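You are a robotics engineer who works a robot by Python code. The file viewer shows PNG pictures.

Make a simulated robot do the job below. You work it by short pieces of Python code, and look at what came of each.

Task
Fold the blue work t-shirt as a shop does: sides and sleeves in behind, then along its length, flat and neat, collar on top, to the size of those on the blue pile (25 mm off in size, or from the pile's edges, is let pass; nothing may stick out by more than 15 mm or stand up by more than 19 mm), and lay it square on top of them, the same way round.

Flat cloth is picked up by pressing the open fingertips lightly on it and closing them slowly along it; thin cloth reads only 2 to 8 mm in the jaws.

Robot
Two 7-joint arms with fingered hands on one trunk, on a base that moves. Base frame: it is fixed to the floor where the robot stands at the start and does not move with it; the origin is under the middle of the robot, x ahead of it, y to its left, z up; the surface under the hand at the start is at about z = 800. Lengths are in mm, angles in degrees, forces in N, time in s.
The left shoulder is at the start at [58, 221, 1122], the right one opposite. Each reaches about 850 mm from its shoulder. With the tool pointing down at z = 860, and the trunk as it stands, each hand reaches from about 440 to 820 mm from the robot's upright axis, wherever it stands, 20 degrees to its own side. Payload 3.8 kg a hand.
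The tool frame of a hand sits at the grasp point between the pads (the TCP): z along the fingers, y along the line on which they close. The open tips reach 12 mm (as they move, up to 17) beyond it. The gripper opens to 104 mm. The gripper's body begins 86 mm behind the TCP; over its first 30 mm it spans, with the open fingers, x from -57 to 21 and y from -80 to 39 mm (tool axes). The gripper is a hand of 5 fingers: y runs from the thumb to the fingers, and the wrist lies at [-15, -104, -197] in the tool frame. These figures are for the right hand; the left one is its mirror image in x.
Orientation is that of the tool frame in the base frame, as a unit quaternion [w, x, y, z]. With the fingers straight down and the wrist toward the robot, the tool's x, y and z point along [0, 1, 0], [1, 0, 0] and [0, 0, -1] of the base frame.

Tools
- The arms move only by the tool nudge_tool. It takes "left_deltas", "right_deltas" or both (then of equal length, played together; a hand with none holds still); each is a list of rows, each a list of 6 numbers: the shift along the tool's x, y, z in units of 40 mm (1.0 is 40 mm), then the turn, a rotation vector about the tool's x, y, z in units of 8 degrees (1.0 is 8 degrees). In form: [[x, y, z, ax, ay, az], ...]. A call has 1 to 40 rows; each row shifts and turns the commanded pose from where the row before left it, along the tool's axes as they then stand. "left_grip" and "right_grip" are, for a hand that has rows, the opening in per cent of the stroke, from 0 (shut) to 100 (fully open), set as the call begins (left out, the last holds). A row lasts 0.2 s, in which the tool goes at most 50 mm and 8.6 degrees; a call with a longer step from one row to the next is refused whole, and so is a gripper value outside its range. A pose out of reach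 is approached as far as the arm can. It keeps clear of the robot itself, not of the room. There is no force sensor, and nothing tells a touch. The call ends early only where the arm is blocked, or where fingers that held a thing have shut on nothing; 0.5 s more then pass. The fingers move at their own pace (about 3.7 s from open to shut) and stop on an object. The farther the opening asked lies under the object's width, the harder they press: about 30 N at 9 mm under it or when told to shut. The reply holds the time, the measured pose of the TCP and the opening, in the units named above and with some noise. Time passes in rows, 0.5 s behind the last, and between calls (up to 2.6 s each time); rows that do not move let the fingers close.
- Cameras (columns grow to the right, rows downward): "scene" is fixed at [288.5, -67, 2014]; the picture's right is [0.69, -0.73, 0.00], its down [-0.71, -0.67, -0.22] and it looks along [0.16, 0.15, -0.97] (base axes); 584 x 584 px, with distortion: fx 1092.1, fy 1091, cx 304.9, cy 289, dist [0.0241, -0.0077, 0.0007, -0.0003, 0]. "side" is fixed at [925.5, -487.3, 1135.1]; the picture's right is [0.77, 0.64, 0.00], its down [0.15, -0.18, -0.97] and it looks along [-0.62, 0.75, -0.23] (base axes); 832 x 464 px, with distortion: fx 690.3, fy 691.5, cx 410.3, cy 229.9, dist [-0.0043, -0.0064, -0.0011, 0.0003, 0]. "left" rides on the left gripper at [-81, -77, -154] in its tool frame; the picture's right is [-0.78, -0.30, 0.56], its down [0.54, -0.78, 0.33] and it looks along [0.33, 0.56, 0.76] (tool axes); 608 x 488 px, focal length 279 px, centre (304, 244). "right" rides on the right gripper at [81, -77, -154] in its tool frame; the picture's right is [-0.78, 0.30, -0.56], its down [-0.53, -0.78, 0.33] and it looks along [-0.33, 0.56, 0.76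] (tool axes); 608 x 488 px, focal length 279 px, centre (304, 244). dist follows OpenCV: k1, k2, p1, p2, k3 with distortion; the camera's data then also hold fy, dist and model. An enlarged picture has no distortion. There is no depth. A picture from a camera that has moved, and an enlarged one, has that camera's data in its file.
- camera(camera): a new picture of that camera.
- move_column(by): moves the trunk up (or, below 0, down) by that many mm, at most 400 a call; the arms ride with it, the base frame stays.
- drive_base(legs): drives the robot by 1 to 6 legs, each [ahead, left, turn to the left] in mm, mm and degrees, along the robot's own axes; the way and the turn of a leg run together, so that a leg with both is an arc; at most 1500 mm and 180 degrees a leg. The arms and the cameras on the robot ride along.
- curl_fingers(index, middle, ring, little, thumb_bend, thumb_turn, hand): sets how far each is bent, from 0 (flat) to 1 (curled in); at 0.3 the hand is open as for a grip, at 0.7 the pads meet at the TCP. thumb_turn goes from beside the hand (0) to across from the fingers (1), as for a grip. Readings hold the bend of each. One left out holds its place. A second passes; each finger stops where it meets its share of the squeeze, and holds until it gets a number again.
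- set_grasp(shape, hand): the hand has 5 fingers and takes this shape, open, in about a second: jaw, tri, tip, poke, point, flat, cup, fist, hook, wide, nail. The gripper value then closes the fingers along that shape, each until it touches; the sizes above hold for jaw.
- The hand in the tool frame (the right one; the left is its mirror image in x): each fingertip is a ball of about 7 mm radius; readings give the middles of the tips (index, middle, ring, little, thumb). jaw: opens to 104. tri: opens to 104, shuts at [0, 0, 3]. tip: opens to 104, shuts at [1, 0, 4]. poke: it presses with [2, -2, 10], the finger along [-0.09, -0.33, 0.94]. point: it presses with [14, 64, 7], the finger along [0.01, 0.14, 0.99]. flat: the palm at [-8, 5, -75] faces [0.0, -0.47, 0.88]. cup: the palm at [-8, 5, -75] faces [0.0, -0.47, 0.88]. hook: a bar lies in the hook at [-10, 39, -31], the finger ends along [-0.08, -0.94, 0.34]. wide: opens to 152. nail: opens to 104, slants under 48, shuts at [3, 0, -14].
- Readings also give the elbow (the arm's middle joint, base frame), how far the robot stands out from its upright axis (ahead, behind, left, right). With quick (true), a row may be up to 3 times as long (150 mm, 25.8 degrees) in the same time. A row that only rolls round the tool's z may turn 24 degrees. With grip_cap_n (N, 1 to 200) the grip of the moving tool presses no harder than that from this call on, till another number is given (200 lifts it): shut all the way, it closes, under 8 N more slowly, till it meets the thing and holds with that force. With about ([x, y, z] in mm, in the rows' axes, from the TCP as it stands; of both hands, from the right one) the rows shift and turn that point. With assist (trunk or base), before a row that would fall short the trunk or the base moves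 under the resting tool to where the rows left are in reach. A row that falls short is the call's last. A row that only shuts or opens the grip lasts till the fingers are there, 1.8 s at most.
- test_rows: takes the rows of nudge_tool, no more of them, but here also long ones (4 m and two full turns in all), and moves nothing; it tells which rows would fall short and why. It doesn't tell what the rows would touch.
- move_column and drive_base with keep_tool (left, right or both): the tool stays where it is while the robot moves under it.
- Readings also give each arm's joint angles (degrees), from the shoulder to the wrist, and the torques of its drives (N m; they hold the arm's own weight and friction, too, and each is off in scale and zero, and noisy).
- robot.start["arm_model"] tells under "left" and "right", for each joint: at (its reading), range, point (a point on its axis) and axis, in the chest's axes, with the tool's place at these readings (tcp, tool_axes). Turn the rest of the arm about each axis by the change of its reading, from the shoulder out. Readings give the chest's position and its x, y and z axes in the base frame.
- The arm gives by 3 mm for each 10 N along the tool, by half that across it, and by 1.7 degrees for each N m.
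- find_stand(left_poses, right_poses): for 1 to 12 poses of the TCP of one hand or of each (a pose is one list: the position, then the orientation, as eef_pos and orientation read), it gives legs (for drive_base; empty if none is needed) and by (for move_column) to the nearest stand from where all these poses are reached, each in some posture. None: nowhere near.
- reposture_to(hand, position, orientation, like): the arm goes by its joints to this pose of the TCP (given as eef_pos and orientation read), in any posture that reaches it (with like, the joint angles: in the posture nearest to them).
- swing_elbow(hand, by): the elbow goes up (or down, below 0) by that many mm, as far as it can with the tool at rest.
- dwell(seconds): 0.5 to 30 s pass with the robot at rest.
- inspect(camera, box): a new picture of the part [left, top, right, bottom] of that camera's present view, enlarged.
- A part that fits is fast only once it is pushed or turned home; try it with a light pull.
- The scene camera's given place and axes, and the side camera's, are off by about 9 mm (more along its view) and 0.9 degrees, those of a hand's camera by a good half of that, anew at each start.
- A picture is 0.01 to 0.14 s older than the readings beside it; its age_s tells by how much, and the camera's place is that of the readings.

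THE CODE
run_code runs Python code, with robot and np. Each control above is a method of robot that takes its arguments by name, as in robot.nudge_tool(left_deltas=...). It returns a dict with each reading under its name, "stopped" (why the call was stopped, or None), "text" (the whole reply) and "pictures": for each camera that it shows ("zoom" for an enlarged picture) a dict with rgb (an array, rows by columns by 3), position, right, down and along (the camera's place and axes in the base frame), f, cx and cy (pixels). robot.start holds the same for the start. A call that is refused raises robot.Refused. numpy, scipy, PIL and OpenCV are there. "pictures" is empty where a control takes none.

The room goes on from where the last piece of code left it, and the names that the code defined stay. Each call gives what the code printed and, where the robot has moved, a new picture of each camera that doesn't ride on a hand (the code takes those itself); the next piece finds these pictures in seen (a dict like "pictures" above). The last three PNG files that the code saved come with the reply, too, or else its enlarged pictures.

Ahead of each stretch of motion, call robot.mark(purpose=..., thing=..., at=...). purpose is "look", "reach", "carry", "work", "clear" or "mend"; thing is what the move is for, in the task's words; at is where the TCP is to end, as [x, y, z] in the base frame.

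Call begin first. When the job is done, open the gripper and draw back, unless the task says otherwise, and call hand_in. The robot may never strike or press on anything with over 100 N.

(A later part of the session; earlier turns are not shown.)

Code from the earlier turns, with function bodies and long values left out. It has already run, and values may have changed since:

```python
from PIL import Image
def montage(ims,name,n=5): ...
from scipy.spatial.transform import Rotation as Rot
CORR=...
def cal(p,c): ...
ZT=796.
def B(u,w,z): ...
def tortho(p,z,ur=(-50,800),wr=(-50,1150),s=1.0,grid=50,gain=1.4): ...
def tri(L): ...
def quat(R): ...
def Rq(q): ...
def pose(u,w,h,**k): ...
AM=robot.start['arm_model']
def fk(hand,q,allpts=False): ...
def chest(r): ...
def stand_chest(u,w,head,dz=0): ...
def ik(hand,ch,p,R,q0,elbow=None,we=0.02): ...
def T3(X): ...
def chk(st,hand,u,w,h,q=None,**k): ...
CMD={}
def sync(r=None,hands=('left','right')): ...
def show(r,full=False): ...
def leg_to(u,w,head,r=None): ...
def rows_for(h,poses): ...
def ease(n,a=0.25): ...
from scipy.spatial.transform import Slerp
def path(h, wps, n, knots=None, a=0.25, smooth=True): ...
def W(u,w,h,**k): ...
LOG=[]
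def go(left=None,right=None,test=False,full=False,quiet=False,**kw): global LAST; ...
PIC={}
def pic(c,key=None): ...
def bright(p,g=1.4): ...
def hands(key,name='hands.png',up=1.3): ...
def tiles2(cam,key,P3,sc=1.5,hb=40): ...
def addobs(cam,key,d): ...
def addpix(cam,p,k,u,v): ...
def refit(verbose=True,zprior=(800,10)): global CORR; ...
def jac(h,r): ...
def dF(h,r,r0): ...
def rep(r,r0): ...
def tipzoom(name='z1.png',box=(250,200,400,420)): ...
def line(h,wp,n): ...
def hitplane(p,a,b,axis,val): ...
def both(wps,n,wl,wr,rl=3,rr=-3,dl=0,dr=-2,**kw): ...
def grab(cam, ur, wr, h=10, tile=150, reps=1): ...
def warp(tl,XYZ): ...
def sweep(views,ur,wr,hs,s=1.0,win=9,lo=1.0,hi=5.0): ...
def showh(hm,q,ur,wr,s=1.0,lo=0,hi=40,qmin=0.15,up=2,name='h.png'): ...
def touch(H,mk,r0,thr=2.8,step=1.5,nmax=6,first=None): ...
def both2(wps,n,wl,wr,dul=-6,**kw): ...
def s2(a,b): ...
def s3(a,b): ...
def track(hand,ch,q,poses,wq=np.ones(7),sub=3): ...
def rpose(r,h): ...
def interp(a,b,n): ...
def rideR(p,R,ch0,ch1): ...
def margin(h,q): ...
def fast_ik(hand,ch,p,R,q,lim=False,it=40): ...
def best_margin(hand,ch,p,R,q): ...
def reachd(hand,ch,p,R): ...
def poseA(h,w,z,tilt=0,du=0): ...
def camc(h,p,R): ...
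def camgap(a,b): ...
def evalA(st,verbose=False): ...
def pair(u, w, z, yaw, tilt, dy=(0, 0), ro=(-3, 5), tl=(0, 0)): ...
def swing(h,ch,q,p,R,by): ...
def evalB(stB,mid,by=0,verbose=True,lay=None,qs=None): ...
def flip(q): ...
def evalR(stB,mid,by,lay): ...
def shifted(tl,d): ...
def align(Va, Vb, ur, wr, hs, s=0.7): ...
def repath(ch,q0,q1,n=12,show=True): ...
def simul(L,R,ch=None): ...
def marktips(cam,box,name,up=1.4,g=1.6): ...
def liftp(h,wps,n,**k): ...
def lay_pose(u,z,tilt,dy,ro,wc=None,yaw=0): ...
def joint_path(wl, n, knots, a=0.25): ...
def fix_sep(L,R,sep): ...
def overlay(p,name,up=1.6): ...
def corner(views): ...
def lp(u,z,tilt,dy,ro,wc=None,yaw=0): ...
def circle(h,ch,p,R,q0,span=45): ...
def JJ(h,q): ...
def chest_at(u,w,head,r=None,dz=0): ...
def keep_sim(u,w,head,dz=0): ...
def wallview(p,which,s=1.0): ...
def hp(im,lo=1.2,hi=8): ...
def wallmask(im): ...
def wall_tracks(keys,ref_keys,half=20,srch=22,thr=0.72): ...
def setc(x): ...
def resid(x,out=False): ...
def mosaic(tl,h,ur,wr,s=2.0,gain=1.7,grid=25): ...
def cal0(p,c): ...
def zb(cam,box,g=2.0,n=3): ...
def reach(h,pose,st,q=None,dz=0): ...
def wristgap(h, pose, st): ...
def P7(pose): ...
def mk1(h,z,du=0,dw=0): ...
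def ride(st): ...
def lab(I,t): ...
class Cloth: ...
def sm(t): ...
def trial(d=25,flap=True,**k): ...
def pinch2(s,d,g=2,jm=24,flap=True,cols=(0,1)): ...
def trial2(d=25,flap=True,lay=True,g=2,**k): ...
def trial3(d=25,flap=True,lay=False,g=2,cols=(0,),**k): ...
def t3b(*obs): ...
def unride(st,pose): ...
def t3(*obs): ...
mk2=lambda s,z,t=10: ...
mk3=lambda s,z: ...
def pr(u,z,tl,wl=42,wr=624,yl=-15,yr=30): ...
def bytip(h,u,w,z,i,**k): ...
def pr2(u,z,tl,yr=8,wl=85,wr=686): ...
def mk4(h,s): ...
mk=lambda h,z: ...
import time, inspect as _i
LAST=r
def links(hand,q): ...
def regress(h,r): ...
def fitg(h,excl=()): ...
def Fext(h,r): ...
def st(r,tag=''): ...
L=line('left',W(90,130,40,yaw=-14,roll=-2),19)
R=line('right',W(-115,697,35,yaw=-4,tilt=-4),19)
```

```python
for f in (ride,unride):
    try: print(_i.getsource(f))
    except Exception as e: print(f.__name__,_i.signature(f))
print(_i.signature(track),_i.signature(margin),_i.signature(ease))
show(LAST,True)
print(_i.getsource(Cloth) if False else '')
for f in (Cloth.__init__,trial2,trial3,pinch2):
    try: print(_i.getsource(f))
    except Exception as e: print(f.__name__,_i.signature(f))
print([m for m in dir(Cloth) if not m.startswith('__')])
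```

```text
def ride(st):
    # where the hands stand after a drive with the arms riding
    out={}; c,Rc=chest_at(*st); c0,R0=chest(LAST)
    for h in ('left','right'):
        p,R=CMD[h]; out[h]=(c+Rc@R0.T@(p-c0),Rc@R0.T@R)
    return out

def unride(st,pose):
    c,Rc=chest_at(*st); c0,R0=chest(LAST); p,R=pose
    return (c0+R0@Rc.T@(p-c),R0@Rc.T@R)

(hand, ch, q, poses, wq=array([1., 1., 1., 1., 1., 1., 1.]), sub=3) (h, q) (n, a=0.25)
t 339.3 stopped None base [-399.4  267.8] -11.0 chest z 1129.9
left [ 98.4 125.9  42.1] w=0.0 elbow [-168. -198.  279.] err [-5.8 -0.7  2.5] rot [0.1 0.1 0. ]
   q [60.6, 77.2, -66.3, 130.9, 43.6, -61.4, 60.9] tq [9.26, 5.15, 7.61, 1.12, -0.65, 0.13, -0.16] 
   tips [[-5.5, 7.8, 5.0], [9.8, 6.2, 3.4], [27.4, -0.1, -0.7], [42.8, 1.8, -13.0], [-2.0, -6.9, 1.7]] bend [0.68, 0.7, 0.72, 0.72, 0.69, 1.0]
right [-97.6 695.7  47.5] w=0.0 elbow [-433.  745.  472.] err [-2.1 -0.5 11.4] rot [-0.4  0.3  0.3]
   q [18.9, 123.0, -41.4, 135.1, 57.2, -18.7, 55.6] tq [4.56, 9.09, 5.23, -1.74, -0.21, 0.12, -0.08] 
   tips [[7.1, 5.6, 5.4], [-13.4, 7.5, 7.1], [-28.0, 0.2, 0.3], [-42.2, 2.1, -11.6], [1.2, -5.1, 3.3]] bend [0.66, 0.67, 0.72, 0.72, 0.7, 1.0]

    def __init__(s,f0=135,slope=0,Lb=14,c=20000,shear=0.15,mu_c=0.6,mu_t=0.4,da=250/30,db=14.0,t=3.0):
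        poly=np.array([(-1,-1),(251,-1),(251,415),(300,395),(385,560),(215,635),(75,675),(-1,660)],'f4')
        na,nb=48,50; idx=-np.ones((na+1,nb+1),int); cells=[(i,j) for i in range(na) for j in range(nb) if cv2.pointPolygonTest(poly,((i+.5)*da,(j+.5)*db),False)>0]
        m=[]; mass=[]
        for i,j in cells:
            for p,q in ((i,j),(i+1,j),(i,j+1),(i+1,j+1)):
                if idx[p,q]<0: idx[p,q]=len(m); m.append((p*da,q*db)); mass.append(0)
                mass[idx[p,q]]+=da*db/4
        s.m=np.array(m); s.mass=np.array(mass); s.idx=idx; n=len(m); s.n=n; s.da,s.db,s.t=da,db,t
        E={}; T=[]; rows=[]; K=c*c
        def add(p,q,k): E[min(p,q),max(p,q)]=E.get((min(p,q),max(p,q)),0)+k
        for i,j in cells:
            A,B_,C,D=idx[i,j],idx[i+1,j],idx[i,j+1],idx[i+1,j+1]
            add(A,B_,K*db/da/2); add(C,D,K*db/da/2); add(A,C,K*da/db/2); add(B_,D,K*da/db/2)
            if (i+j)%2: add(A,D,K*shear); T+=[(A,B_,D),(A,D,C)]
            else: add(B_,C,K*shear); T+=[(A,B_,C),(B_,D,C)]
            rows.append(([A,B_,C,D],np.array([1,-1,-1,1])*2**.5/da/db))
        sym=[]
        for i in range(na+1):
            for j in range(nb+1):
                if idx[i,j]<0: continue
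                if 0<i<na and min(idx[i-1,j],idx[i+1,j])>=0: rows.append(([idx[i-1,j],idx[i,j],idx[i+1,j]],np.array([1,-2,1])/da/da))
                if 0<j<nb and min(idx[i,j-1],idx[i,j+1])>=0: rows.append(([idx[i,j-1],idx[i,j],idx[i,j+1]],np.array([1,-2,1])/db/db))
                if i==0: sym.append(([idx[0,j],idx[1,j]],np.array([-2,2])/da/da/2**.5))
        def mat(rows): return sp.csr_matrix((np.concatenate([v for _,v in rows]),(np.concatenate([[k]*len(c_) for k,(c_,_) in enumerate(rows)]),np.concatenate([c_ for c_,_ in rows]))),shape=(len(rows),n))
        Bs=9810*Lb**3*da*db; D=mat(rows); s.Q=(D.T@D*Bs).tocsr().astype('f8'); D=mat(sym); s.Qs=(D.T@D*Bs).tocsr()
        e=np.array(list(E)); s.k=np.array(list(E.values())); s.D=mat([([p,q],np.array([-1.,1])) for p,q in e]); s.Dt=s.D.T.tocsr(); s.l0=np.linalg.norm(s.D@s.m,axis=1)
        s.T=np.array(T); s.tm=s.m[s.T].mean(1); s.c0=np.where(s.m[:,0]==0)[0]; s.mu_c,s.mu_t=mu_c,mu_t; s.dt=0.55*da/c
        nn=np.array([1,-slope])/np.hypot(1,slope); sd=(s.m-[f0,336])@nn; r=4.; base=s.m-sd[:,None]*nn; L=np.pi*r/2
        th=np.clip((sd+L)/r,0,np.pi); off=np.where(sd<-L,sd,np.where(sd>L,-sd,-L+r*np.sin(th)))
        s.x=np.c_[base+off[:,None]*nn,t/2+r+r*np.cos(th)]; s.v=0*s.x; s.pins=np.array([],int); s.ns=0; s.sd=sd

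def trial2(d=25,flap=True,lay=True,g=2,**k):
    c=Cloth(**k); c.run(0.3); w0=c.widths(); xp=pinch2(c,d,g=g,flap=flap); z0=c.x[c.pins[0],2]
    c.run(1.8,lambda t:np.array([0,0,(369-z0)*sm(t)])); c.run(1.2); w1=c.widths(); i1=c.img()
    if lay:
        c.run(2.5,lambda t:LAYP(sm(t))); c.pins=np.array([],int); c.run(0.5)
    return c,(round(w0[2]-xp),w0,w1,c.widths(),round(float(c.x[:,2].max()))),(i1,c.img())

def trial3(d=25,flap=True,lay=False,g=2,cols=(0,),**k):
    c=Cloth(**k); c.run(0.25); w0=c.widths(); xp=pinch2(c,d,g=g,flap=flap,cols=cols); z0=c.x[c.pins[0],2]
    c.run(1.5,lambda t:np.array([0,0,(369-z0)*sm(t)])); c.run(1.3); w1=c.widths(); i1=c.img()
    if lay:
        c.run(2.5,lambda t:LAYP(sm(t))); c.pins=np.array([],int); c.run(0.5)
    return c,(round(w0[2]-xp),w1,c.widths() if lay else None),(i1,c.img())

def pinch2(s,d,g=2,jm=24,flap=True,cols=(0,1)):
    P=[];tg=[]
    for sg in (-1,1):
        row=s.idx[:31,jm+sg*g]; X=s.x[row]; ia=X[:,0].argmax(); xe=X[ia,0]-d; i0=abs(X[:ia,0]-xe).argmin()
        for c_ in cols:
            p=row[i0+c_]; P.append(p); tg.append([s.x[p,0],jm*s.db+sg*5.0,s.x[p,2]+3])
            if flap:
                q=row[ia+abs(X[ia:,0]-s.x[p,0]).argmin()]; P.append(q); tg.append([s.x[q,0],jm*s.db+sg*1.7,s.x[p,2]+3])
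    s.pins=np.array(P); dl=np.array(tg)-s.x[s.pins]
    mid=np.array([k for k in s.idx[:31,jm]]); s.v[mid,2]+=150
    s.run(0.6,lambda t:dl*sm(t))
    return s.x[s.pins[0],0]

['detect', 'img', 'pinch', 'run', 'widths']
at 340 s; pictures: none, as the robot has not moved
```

```python
ST=(-190,345,0)
def simul2(P_,h,ch,q):
    o=track(h,ch,q,P_); 
    print(h,'max err %.1f'%max(x[1] for x in o),'min margin %.0f'%min(margin(h,x[0]).min() for x in o),'end q',o[-1][0].round(),'elbow end',o[-1][2].round(),'elbow w range %.0f %.0f'%(min(x[2][1] for x in o),max(x[2][1] for x in o)))
    return o
def prz(u,z,tl,wl=80,wr=686,yl=0,yr=0,dz=0): return W(u,wl,z,yaw=yl,tilt=tl,roll=-2),W(u,wr,z-dz,yaw=yr,tilt=tl)
def zpath(h,start,wps,n,knots=None,a=0.25,smooth=True):
    keep=CMD[h]; CMD[h]=start
    try: return path(h,wps,n,knots=knots,a=a,smooth=smooth)
    finally: CMD[h]=keep
for tl in (20,35,50):
    print('tilt',tl)
    top=prz(330,470,tl); rev=prz(555,245,tl*0.6); end=prz(335,32,0)
    for i,h in enumerate(('left','right')):
        tp=unride(ST,top[i]); 
        mid=(CMD[h][0]*0.65+tp[0]*0.35+np.array([0,0,60]),Slerp([0,1],Rot.from_matrix([CMD[h][1],tp[1]]))(0.45).as_matrix())
        P1=path(h,[mid,tp],16); print(' top at',T3(tp[0]))
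        o=simul2(P1,h,chest(LAST),LAST[h+'_joint angles'])
        o=simul2(zpath(h,top[i],[rev[i]],14),h,chest_at(*ST),o[-1][0])
        o=simul2(zpath(h,rev[i],[end[i]],14),h,chest_at(*ST),o[-1][0])
```

```text
tilt 20
 top at [161.6 107.  470. ]
left max err 0.3 min margin 10 end q [106.  58. -43. 106.  68. -97.  38.] elbow end [ -86. -139.  368.] elbow w range -203 -139
left max err 0.3 min margin 19 end q [ 91.  37. -57.  66.  54. -65.  24.] elbow end [116. -36. 305.] elbow w range -114 -36
left max err 0.2 min margin 28 end q [ 60.  71. -63. 116.  47. -59.  52.] elbow end [ -27. -144.  260.] elbow w range -144 -40
 top at [ 45.9 701.8 470. ]
right max err 0.1 min margin 7 end q [ 23. 137.   8. 102. 123. -44.  20.] elbow end [-440.  683.  544.] elbow w range 683 749
right max err 0.3 min margin 10 end q [-56. 137.  61.  60.  97. -42.  19.] elbow end [ 85. 744. 411.] elbow w range 744 760
right max err 0.3 min margin 11 end q [-53. 104.  43. 112.  58. -40.  52.] elbow end [-41. 843. 350.] elbow w range 748 843
tilt 35
 top at [161.6 107.  470. ]
left max err 0.3 min margin 7 end q [ 98.  68. -40. 120.  61. -81.  44.] elbow end [-122. -174.  346.] elbow w range -209 -174
left max err 0.3 min margin 24 end q [ 86.  43. -57.  76.  48. -57.  31.] elbow end [ 97. -59. 288.] elbow w range -141 -59
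left max err 0.2 min margin 28 end q [ 60.  71. -63. 116.  47. -59.  52.] elbow end [ -27. -144.  260.] elbow w range -144 -62
 top at [ 45.9 701.8 470. ]
right max err 0.1 min margin 5 end q [ 34. 137.  -3. 115. 105. -25.  36.] elbow end [-479.  680.  533.] elbow w range 680 750
right max err 0.3 min margin 10 end q [-44. 137.  40.  71.  94. -24.  34.] elbow end [ 65. 750. 443.] elbow w range 750 765
right max err 0.2 min margin 10 end q [-35. 114.  19. 112.  59. -32.  61.] elbow end [-22. 827. 399.] elbow w range 752 827
tilt 50
 top at [161.6 107.  470. ]
left max err 0.3 min margin 3 end q [ 89.  79. -39. 131.  49. -64.  55.] elbow end [-170. -204.  337.] elbow w range -218 -197
left max err 0.3 min margin 14 end q [ 82.  48. -58.  84.  39. -49.  40.] elbow end [ 79. -77. 276.] elbow w range -161 -77
left max err 0.1 min margin 28 end q [ 62.  71. -65. 116.  47. -59.  53.] elbow end [ -27. -145.  262.] elbow w range -145 -80
 top at [ 45.9 701.8 470. ]
right max err 0.2 min margin 3 end q [ 46. 118. -11. 126.  58. -29.  67.] elbow end [-488.  738.  452.] elbow w range 682 750
right max err 0.3 min margin 11 end q [-40. 136.  31.  79.  55. -14.  75.] elbow end [ 53. 755. 452.] elbow w range 755 832
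right max err 0.2 min margin 11 end q [-30. 122.  10. 112.  57. -25.  69.] elbow end [ -6. 809. 431.] elbow w range 757 809
at 340 s; pictures: none, as the robot has not moved
```

```python
top=prz(330,470,20,wl=82,wr=686,dz=8); P={}
for i,h in enumerate(('left','right')):
    tp=unride(ST,top[i])
    mid=(CMD[h][0]*0.7+tp[0]*0.3+np.array([0,0,80]),Slerp([0,1],Rot.from_matrix([CMD[h][1],tp[1]]))(0.45).as_matrix())
    P[h]=path(h,[mid,tp],18,knots=[0,0.48,1])
print([round(float(np.linalg.norm(a[0]-b[0]))) for a,b in zip(P['left'],P['right'])])
rt=robot.test_rows(left_deltas=rows_for('left',P['left']),right_deltas=rows_for('right',P['right'])); print(rt['text'][:200])
if 'every row is in reach' in rt['text']:
    robot.mark(purpose='mend',thing='blue work t-shirt',at=[float(x) for x in P['right'][-1][0]])
    r=go(P['left'][:6],P['right'][:6],quiet=True); st(r)
    if not r['stopped'] and max(np.linalg.norm(Fext(h,r)) for h in P)<8:
        r=go(P['left'][6:],P['right'][6:]); st(r)
    hands('c3')
```

```text
[604, 603, 603, 603, 603, 603, 603, 602, 602, 602, 602, 602, 602, 603, 603, 604, 604, 604]
every row is in reach
left fingertips at the last pose, as now bent (base frame): [[328.0, 221.0, 1265.0], [323.0, 236.0, 1265.0], [314.0, 253.0, 1266.0], [310.0, 268.0, 1278.0], [312.0, 223.0, 1263.0
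 t 342.3 stop None | l [106.9 123.  171.7] err [-6. -1.  2.] F [-0.9  0.9  0.5] w 0.0 | r [-75.9 696.2 176.1] err [-2. -1. 11.] F [ 0.9 -1.2 -0.9] w 0.0
t 345.3 stopped None base [-399.4  267.8] -10.9 chest z 1132.6
left [153.8 108.8 472.8] w=0.0 elbow [ -90. -141.  370.] err [-7.4 -0.1  2.8] rot [-0.3 -0.1  0. ]
right [ 42.5 701.8 481.4] w=0.0 elbow [-436.  701.  532.] err [-3.4  0.  19.4] rot [0.2 0.  0. ]
 t 345.3 stop None | l [153.8 108.8 472.8] err [-7. -0.  3.] F [-0.9  1.5 -0.2] w 0.0 | r [ 42.5 701.8 481.4] err [-3.  0. 19.] F [-0.7 -1.5 -0.1] w 0.0
at 346 s; pictures: scene, side, hands.png
```

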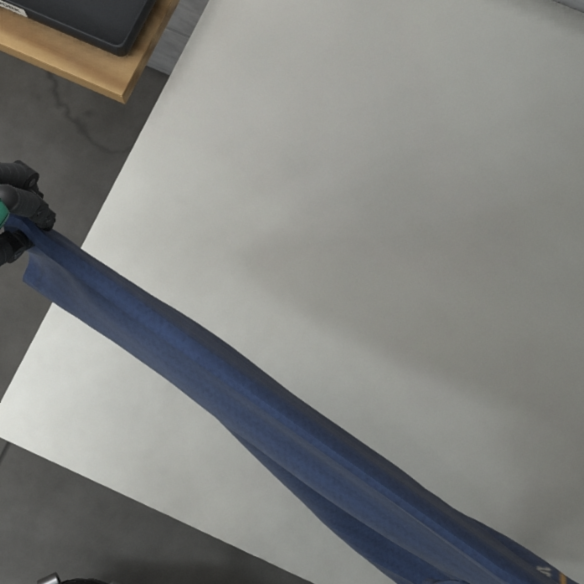

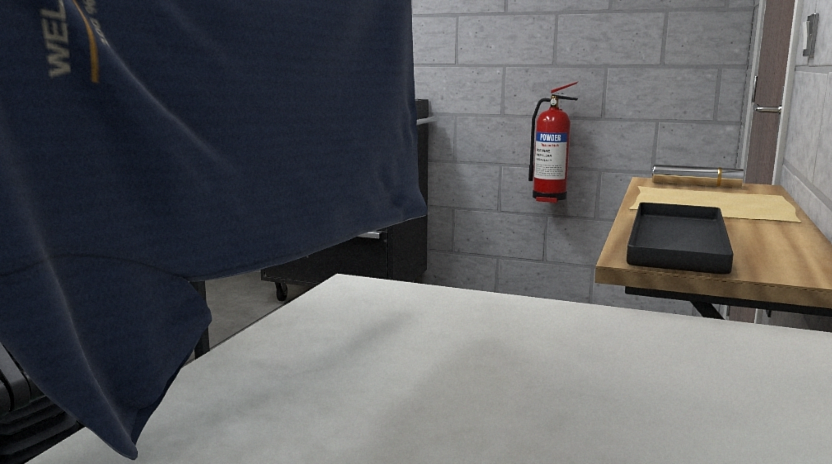

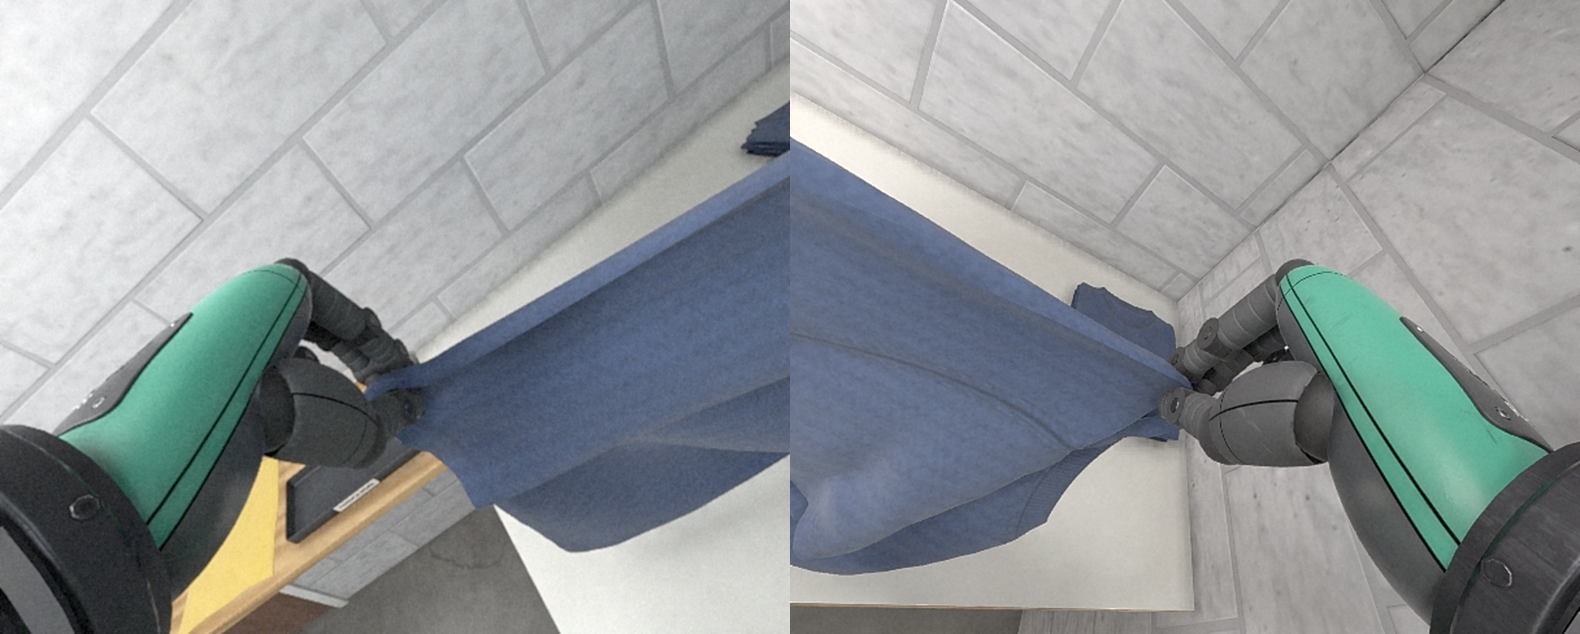

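```python
show(LAST,True)
for h in ('left','right'): print(h,margin(h,np.array(LAST[h+'_joint angles'])).round(),AM[h]['range'])
print(LAST['text'][-500:])
pd=pic('side','c3'); bright(pd,2.0).resize((1248,696),Image.LANCZOS).save('s1.png')
```

```text
t 345.3 stopped None base [-399.4  267.8] -10.9 chest z 1132.6
left [153.8 108.8 472.8] w=0.0 elbow [ -90. -141.  370.] err [-7.4 -0.1  2.8] rot [-0.3 -0.1  0. ]
   q [105.5, 58.2, -42.6, 107.9, 68.4, -96.9, 38.8] tq [10.84, 0.79, 6.36, -1.33, -1.08, 0.74, -0.11] 
   tips [[-5.8, 8.9, 4.7], [9.8, 6.2, 3.4], [27.4, -0.1, -0.7], [42.8, 1.8, -13.0], [-2.0, -6.9, 1.7]] bend [0.67, 0.7, 0.72, 0.72, 0.69, 1.0]
right [ 42.5 701.8 481.4] w=0.0 elbow [-436.  701.  532.] err [-3.4  0.  19.4] rot [0.2 0.  0. ]
   q [20.8, 131.7, 13.9, 100.7, 117.6, -50.0, 22.7] tq [6.84, 6.41, 5.81, -5.33, -0.63, 0.77, 0.05] 
   tips [[7.1, 5.6, 5.4], [-13.5, 5.7, 7.7], [-28.0, 0.2, 0.3], [-42.2, 2.1, -11.6], [1.2, -5.1, 3.3]] bend [0.67, 0.67, 0.72, 0.72, 0.7, 1.0]
left [ 64.  81. 104.  36.  96.  18. 133.] [[-66.0, 170.0], [-23.0, 147.0], [-147.0, 147.0], [2.0, 144.0], [-164.0, 164.0], [-115.0, 115.0], [-172.0, 172.0]]
right [ 87.  15. 133.  43.  46.  65. 149.] [[-66.0, 170.0], [-23.0, 147.0], [-147.0, 147.0], [2.0, 144.0], [-164.0, 164.0], [-115.0, 115.0], [-172.0, 172.0]]
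22.7]
right_joint torques: [6.84, 6.41, 5.81, -5.33, -0.63, 0.77, 0.05]
right_elbow: [-51.0, -527.1, 1328.0]
left joints allow a turn about the tool's z of: [110.0, -130.0]
right joints allow a turn about the tool's z of: [110.0, -110.0]
trunk travel left (down, up): [-206.0, 251.0]
robot x, y, heading: [-156.5, -105.5, 8.0]
stands out: [550.0, 370.0, 540.0, 510.0]
chest position: [-138.2, -101.0, 1132.6]
chest axes: [[0.9772, 0.135, -0.1639], [-0.1369, 0.9906, 0.0001], [0.1623, 0.0223, 0.9865]]
at 348 s; pictures: s1.png
```

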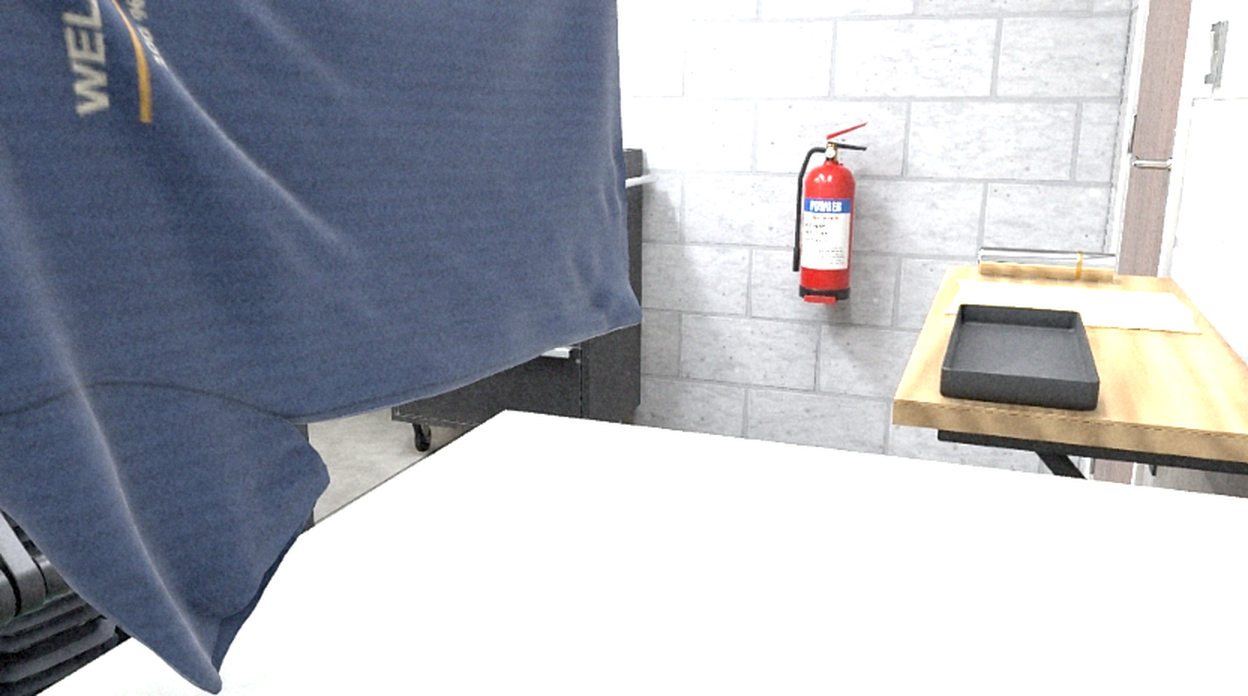

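```python
robot.mark(purpose='carry',thing='blue work t-shirt',at=[float(x) for x in B(330,686,ZT+470)])
r=robot.drive_base(legs=[leg_to(*ST)]); LAST=r; LOG.append(r); sync()
show(r,True); st(r)
hands('c4')
```

```text
t 350.7 stopped None base [-188.4  342.2] -0.1 chest z 1132.5
left [320.5  82.9 472.7] w=0.0 elbow [  34. -116.  370.] err [0. 0. 0.] rot [0. 0. 0.]
   q [105.5, 58.3, -42.5, 107.9, 68.4, -96.9, 38.8] tq [11.62, 0.15, 6.05, -1.6, -1.02, 0.66, -0.12] 
   tips [[-6.1, 8.3, 4.4], [9.8, 6.2, 3.4], [27.4, -0.1, -0.7], [42.8, 1.8, -13.0], [-2.0, -6.9, 1.7]] bend [0.67, 0.7, 0.72, 0.72, 0.69, 1.0]
right [324.2 686.9 482.2] w=0.0 elbow [-145.  777.  532.] err [0. 0. 0.] rot [0. 0. 0.]
   q [20.8, 131.8, 13.9, 100.5, 117.7, -50.1, 22.6] tq [6.84, 6.63, 6.35, -5.45, -0.58, 0.7, -0.03] 
   tips [[7.1, 5.6, 5.4], [-13.5, 5.7, 7.7], [-28.0, 0.2, 0.3], [-42.2, 2.1, -11.6], [1.2, -5.1, 3.3]] bend [0.67, 0.67, 0.72, 0.72, 0.7, 1.0]
 t 350.7 stop None | l [320.5  82.9 472.7] err [0. 0. 0.] F [-0.3  1.7  0.1] w 0.0 | r [324.2 686.9 482.2] err [0. 0. 0.] F [ 0.4 -1.3 -0.8] w 0.0
at 351 s; pictures: scene, side, hands.png
```

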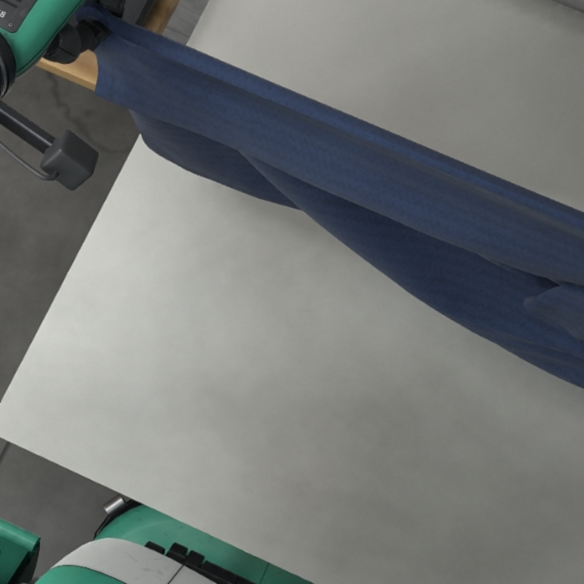

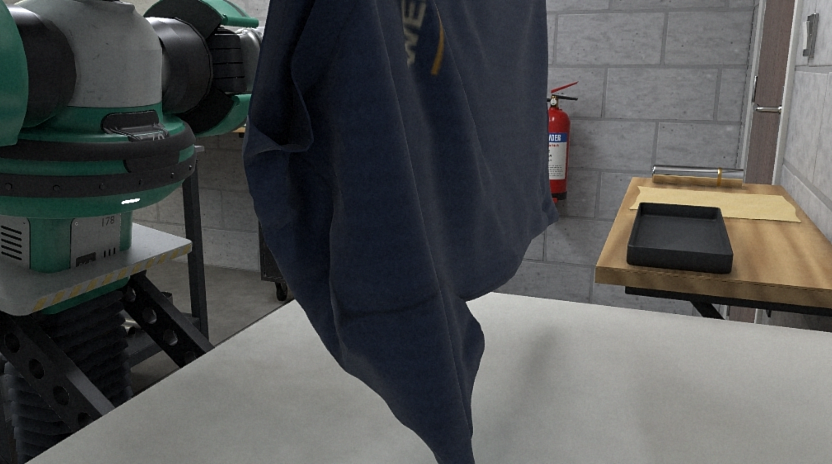

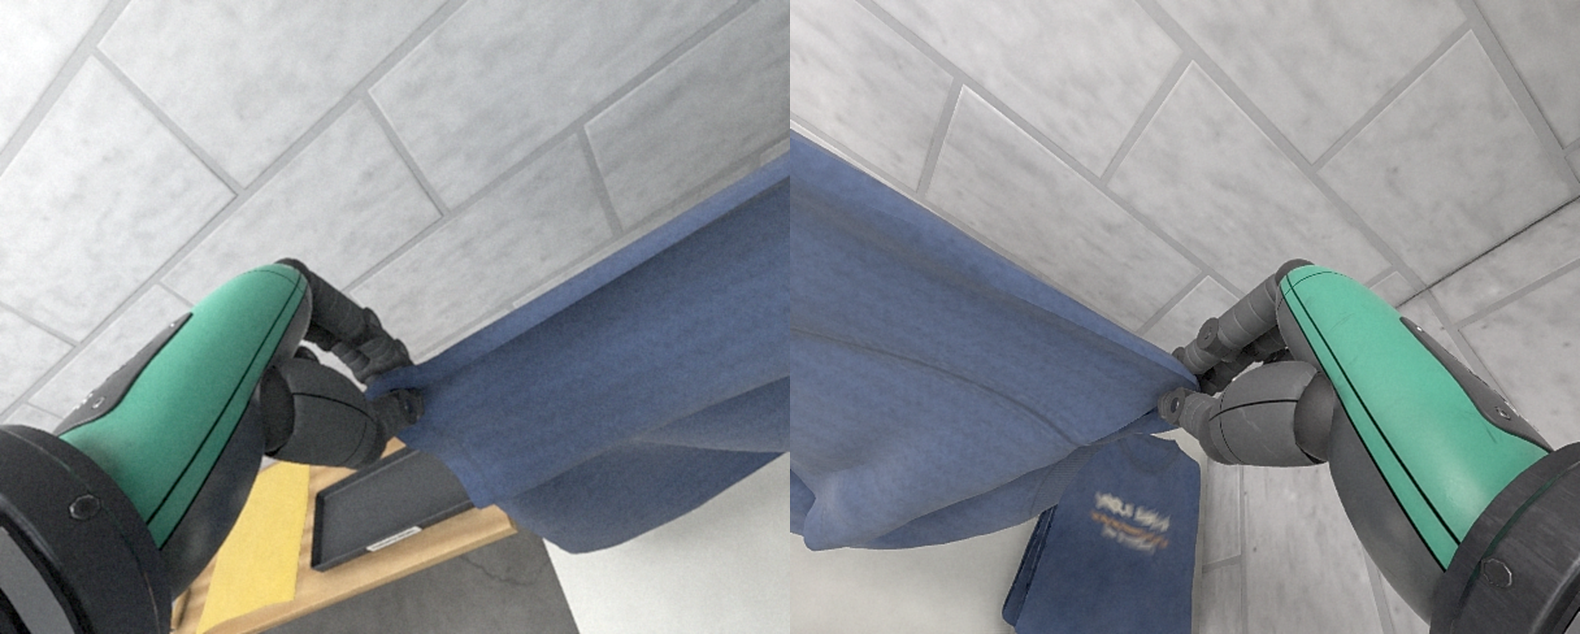

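```python
pd4=pic('side','c4'); pd3=PIC['c3','side']; ps4=pic('scene','c4')
montage([bright(pd3,2.2).crop((0,0,480,464)).resize((960,928),Image.LANCZOS),bright(pd4,2.2).crop((200,0,680,464)).resize((960,928),Image.LANCZOS)],'s1.png',2)
bright(ps4,2.0).resize((1168,1168),Image.LANCZOS).save('s2.png')
print(CORR.keys())
```

```text
dict_keys(['scene', 'side', 'left', 'right'])
at 353 s; pictures: s1.png, s2.png
```

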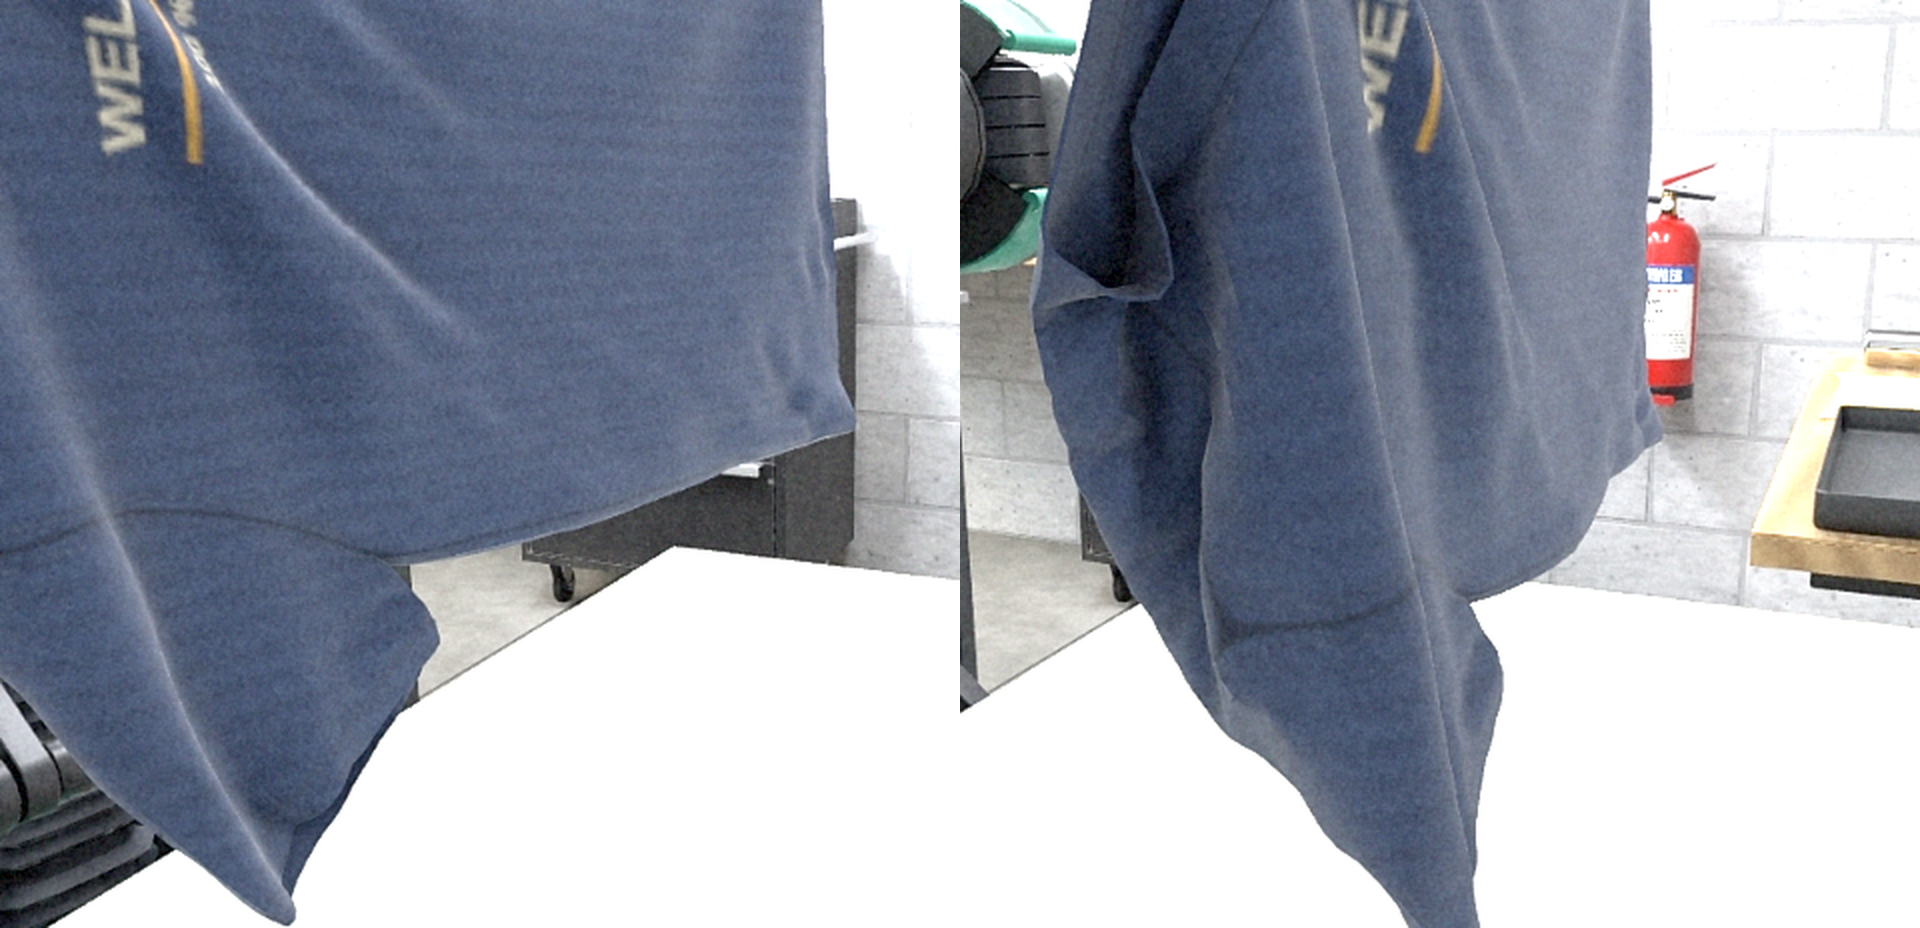

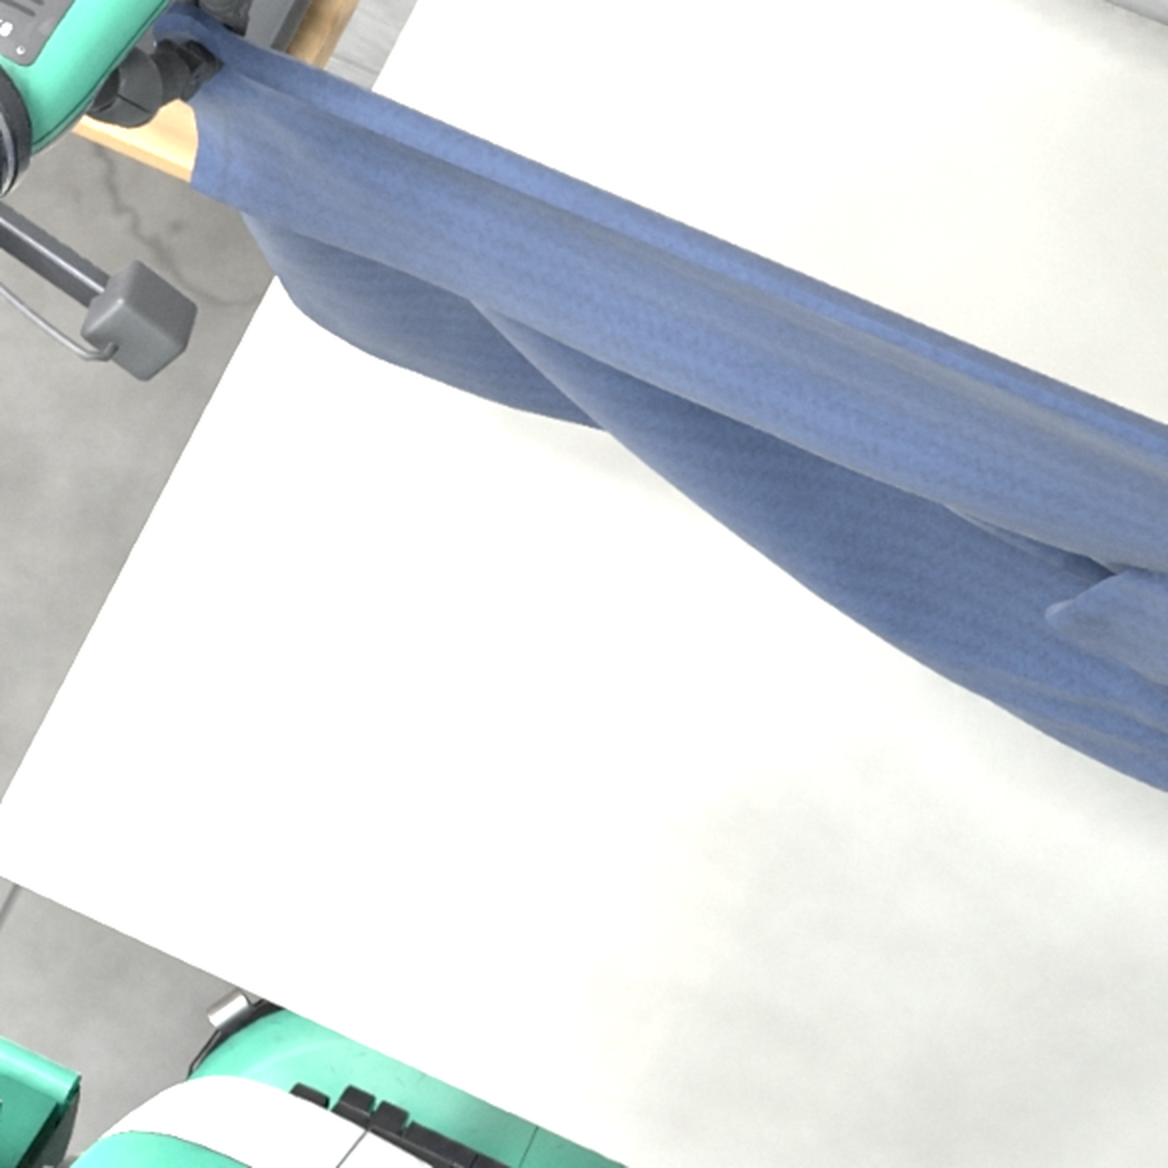

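```python
r3=LOG[-2]; r4=LOG[-1]
def moved_cam(p,ra,rb):
    # the camera as seen from the cloth, which rode with the base from ra to rb
    ca,Ra=chest(ra); cb,Rb=chest(rb); M=Rb@Ra.T; q=dict(p)
    q['position']=cb+M@(p['position']-ca)
    for k in ('right','down','along'): q[k]=M@p[k]
    return q
pa=moved_cam(cal(pd3,'side'),r3,r4); pb=cal(pd4,'side')
for nm,a,b in [('line end',(195,162),(1422,151)),('W',(105,152),(1372,135)),('hem corner',(855,430),(1660,440)),('armpit',(392,560),(1472,600)),('sleeve low corner',(438,640),(1502,680)),('tip',(290,922),(1455,960))]:
    X,e=tri([(pa,a[0]/2,a[1]/2),(pb,(b[0]-960)/2+200,b[1]/2)]); print(nm,T3(X),np.round(e,1))
for nm,b in [('back edge top',(1080,50)),('e1',(1035,310)),('e2',(1070,470)),('e3',(1230,740)),('S',(1220,660)),('f',(1205,250)),('c',(1165,295))]:
    print(nm,[hitplane(pb,(b[0]-960)/2+200,b[1]/2,'w',w_).round() for w_ in (600,680)])
```

```text
line end [352.4 546.4 328.2] [2.9 2.9]
W [347.6 578.2 332.8] [3.5 3.5]
hem corner [354.1  63.4 133.9] [0. 0.]
armpit [346.7 463.5 148.8] [2.1 2.1]
sleeve low corner [355.9 447.7 108. ] [3. 3.]
tip [368.9 545.9  27. ] [11.8 11.8]
back edge top [array([260., 600., 361.]), array([312., 680., 356.])]
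e1 [array([239., 600., 281.]), array([295., 680., 293.])]
e2 [array([249., 600., 228.]), array([303., 680., 252.])]
e3 [array([306., 600., 142.]), array([348., 680., 184.])]
S [array([303., 600., 170.]), array([346., 680., 206.])]
f [array([302., 600., 302.]), array([344., 680., 310.])]
c [array([287., 600., 288.]), array([333., 680., 299.])]
at 353 s; pictures: none, as the robot has not moved
```

```python
def chain(wp,Ltot=337,Lb=16,mu_t=0.35,mu_c=0.6,ds=8.,t=5.,T=None,v=110.):
    n=int(round(Ltot/ds))+1; ds=Ltot/(n-1); wp=np.array(wp,float)
    seg=np.linalg.norm(np.diff(wp,axis=0),axis=1); tk=np.r_[0,np.cumsum(seg)]/v
    x=np.c_[np.full(n,wp[0,0]),wp[0,1]-ds*np.arange(n)]; vel=0*x; c=9000.; dt=min(0.4*ds/c,0.3*ds*ds/np.sqrt(9810*Lb**3)); snaps=[]; k=1
    for it in range(int((tk[-1]+0.4)/dt)):
        tt=it*dt; d=np.diff(x,axis=0); l=np.linalg.norm(d,axis=1,keepdims=True); f=c*c/ds**2*(l-ds)*d/l
        a=np.zeros_like(x); a[:-1]+=f; a[1:]-=f; kb=9810*Lb**3/ds**4*(x[:-2]-2*x[1:-1]+x[2:]); a[:-2]-=kb; a[1:-1]+=2*kb; a[2:]-=kb; a[:,1]-=9810
        vel+=dt*(a-4*vel); dv=np.diff(vel,axis=0); vel[:-1]+=0.02*dv; vel[1:]-=0.02*dv
        # self contact: upper part on the flap
        ia=x[:,0].argmax(); lo=np.arange(ia+3,n); up=np.arange(1,max(1,ia-2))
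        if len(lo)>1 and len(up):
            xs=x[lo,0][::-1]; m=(x[up,0]>xs[0])&(x[up,0]<xs[-1])&(x[up,1]+dt*vel[up,1]<np.interp(x[up,0],xs,x[lo,1][::-1])+t)
            for i in up[m]:
                j=lo[abs(x[lo,0]-x[i,0]).argmin()]; jn=max(0,(x[j,1]+t-x[i,1])*0.05/dt-(vel[i,1]-vel[j,1]))/2
                vel[i,1]+=jn; vel[j,1]-=jn; jt=np.clip((vel[i,0]-vel[j,0])/2,-mu_c*jn,mu_c*jn); vel[i,0]-=jt; vel[j,0]+=jt
        jn=np.maximum(0,(2+t/2-x[:,1])/dt-vel[:,1]); vel[:,1]+=jn; vel[:,0]-=np.clip(vel[:,0],-mu_t*jn,mu_t*jn)
        p=np.array([np.interp(tt+dt,tk,wp[:,0]),np.interp(tt+dt,tk,wp[:,1])]); vel[0]=(p-x[0])/dt; x+=dt*vel
        if k<len(tk) and tt>=tk[k]: snaps.append(x.copy()); k+=1
    snaps.append(x.copy()); return snaps,ds
def apex(x,ds):
    i=x[:,0].argmax(); i=min(max(i,1),len(x)-2); y=x[i-1:i+2,0]; o=0.5*(y[0]-y[2])/(y[0]-2*y[1]+y[2]); return (i+o)*ds,x[i,0]
t0=time.time()
for Lb in (12,20):
  for Hr in (235,215,195):
    wp=[(545-(345-Hr),345),(545,Hr),(545-(Hr-130),130),(545-(Hr-30),30),(545-(Hr-30)-20,28)]
    sn,ds=chain(wp,Lb=Lb)
    print(Lb,Hr,[ (np.round(apex(x,ds)).tolist(),round(x[-1,0])) for x in sn[1:4]],'max h',sn[-1][8:,1].max().round(),round(time.time()-t0))
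```

```text
12 235 [([185.0, 546.0], 426), ([194.0, 529.0], 421), ([201.0, 519.0], 416)] max h 12.0 2
12 215 [([169.0, 542.0], 406), ([177.0, 534.0], 406), ([184.0, 519.0], 399)] max h 9.0 4
12 195 [([147.0, 540.0], 386), ([159.0, 530.0], 386), ([167.0, 519.0], 383)] max h 9.0 5
20 235 [([200.0, 546.0], 412), ([207.0, 538.0], 412), ([218.0, 527.0], 412)] max h 20.0 6
20 215 [([170.0, 554.0], 392), ([187.0, 537.0], 392), ([197.0, 527.0], 392)] max h 20.0 7
20 195 [([146.0, 557.0], 372), ([168.0, 538.0], 372), ([177.0, 529.0], 372)] max h 20.0 8
at 353 s; pictures: none, as the robot has not moved
```

```python
def lr(u,zl,zr,tl,ur=None,wl=82,wr=687): return W(u,wl,zl,tilt=tl,roll=-2),W(u if ur is None else ur,wr,zr,tilt=tl)
a1=lr(308,446,444,18); a2=lr(400,372,363,15); a3=lr(535,258,246,11)
P={h:path(h,[a1[i],a2[i],a3[i]],19,knots=[0,0.11,0.47,1],a=0.2) for i,h in enumerate(('left','right'))}
simul(P['left'],P['right'])
rt=robot.test_rows(left_deltas=rows_for('left',P['left']),right_deltas=rows_for('right',P['right'])); print(rt['text'][:100])
if 'every row is in reach' in rt['text']:
    robot.mark(purpose='work',thing='blue work t-shirt',at=[float(x) for x in B(330,687,ZT+30)])
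    r=go(P['left'],P['right']); st(r)
    hands('c5')
```

```text
left max err 0.3 min margin 18 end q [ 91.  39. -57.  70.  55. -69.  25.] elbow [107. -44. 310.] max elbow w -44
right max err 0.3 min margin 10 end q [-48. 137.  49.  66. 103. -38.  21.] elbow [ 69. 748. 436.] max elbow w 789
every row is in reach
left fingertips at the last pose, as now bent (base frame): [[681.0, 372.0, 10
t 357.1 stopped None base [-188.5  342.1] -0.1 chest z 1132.0
left [535.   82.1 257.5] w=0.0 elbow [108. -44. 308.] err [ 0.   0.1 -0.5] rot [-0.1  0.   0.2]
right [534.6 687.4 254.6] w=0.0 elbow [ 67. 740. 451.] err [-0.4  0.4  8.6] rot [ 0.  -0.3 -0. ]
 t 357.1 stop None | l [535.   82.1 257.5] err [ 0.  0. -0.] F [ 0.8  2.3 -0.9] w 0.0 | r [534.6 687.4 254.6] err [-0.  0.  9.] F [-0.5 -0.9  0. ] w 0.0
at 358 s; pictures: scene, side, hands.png
```

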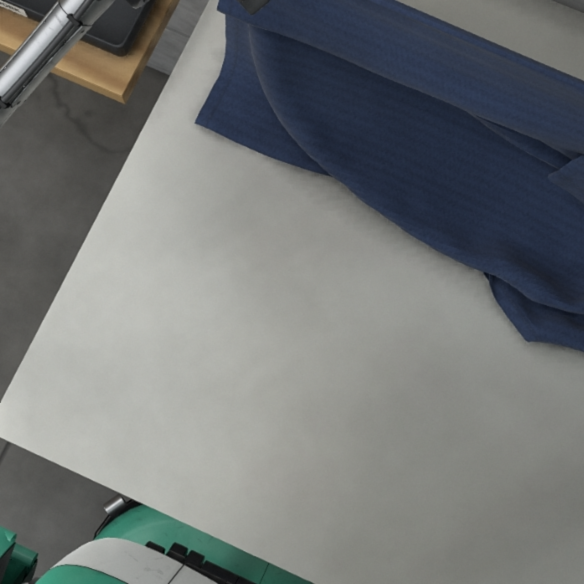

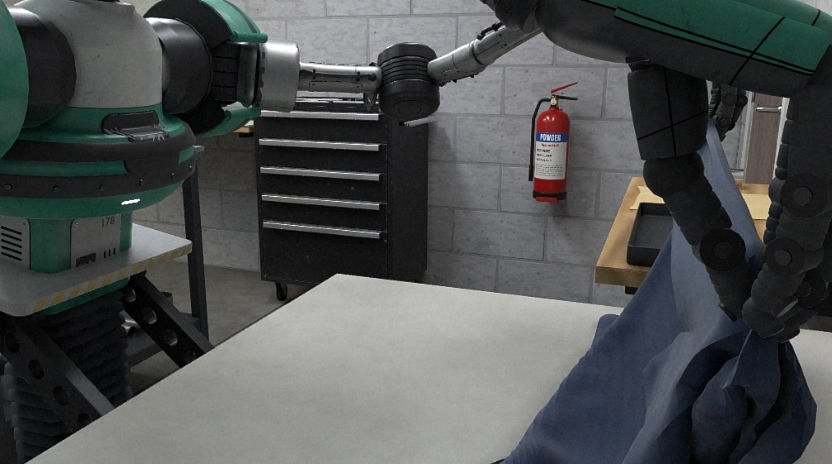

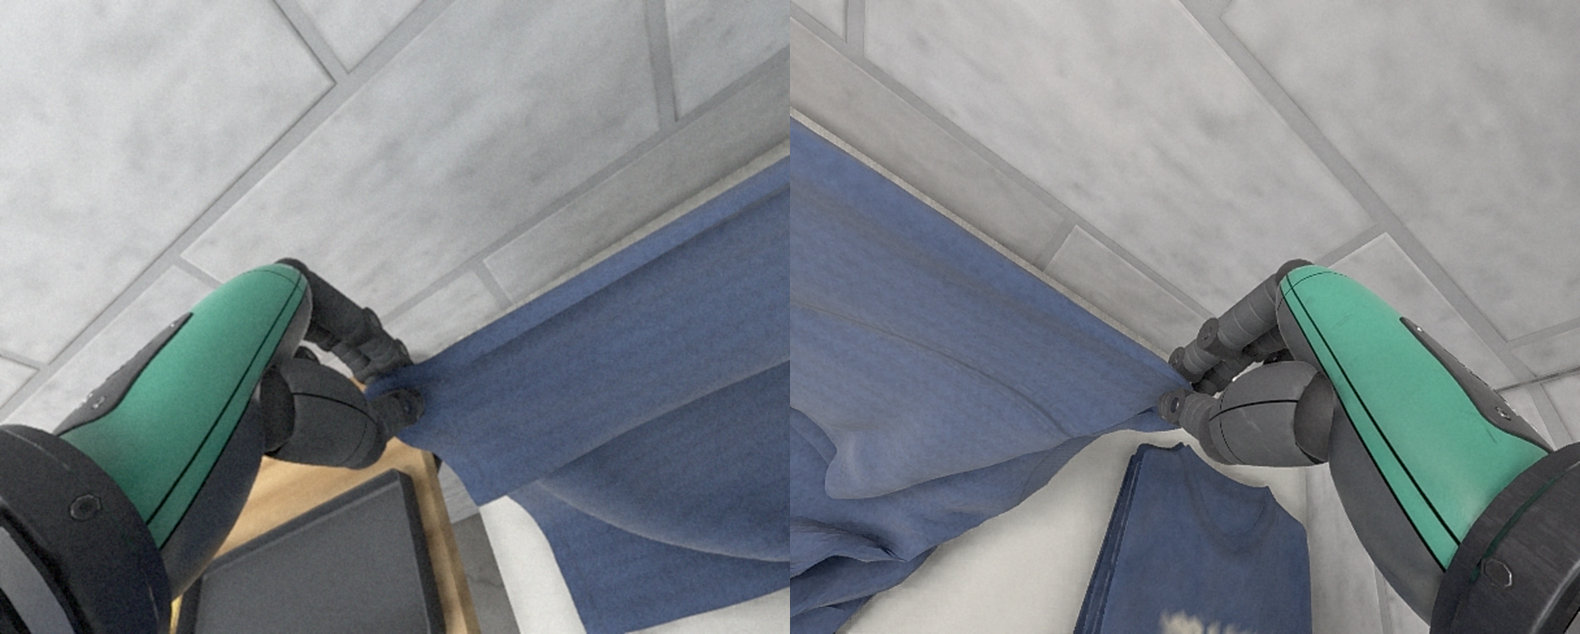

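```python
z,I=zb('side',[560,230,832,464],2.6); I.resize((1100,946),Image.LANCZOS).save('z1.png')
z,I=zb('right',[0,230,330,488],1.8); I.resize((1320,1032),Image.LANCZOS).save('z2.png')
ps=pic('scene','c5'); tortho(ps,ZT+5,ur=(200,800),wr=(-50,750),s=1.5,gain=2.0).save('o1.png')
```

```text
at 358 s; pictures: z1.png, z2.png, o1.png
```

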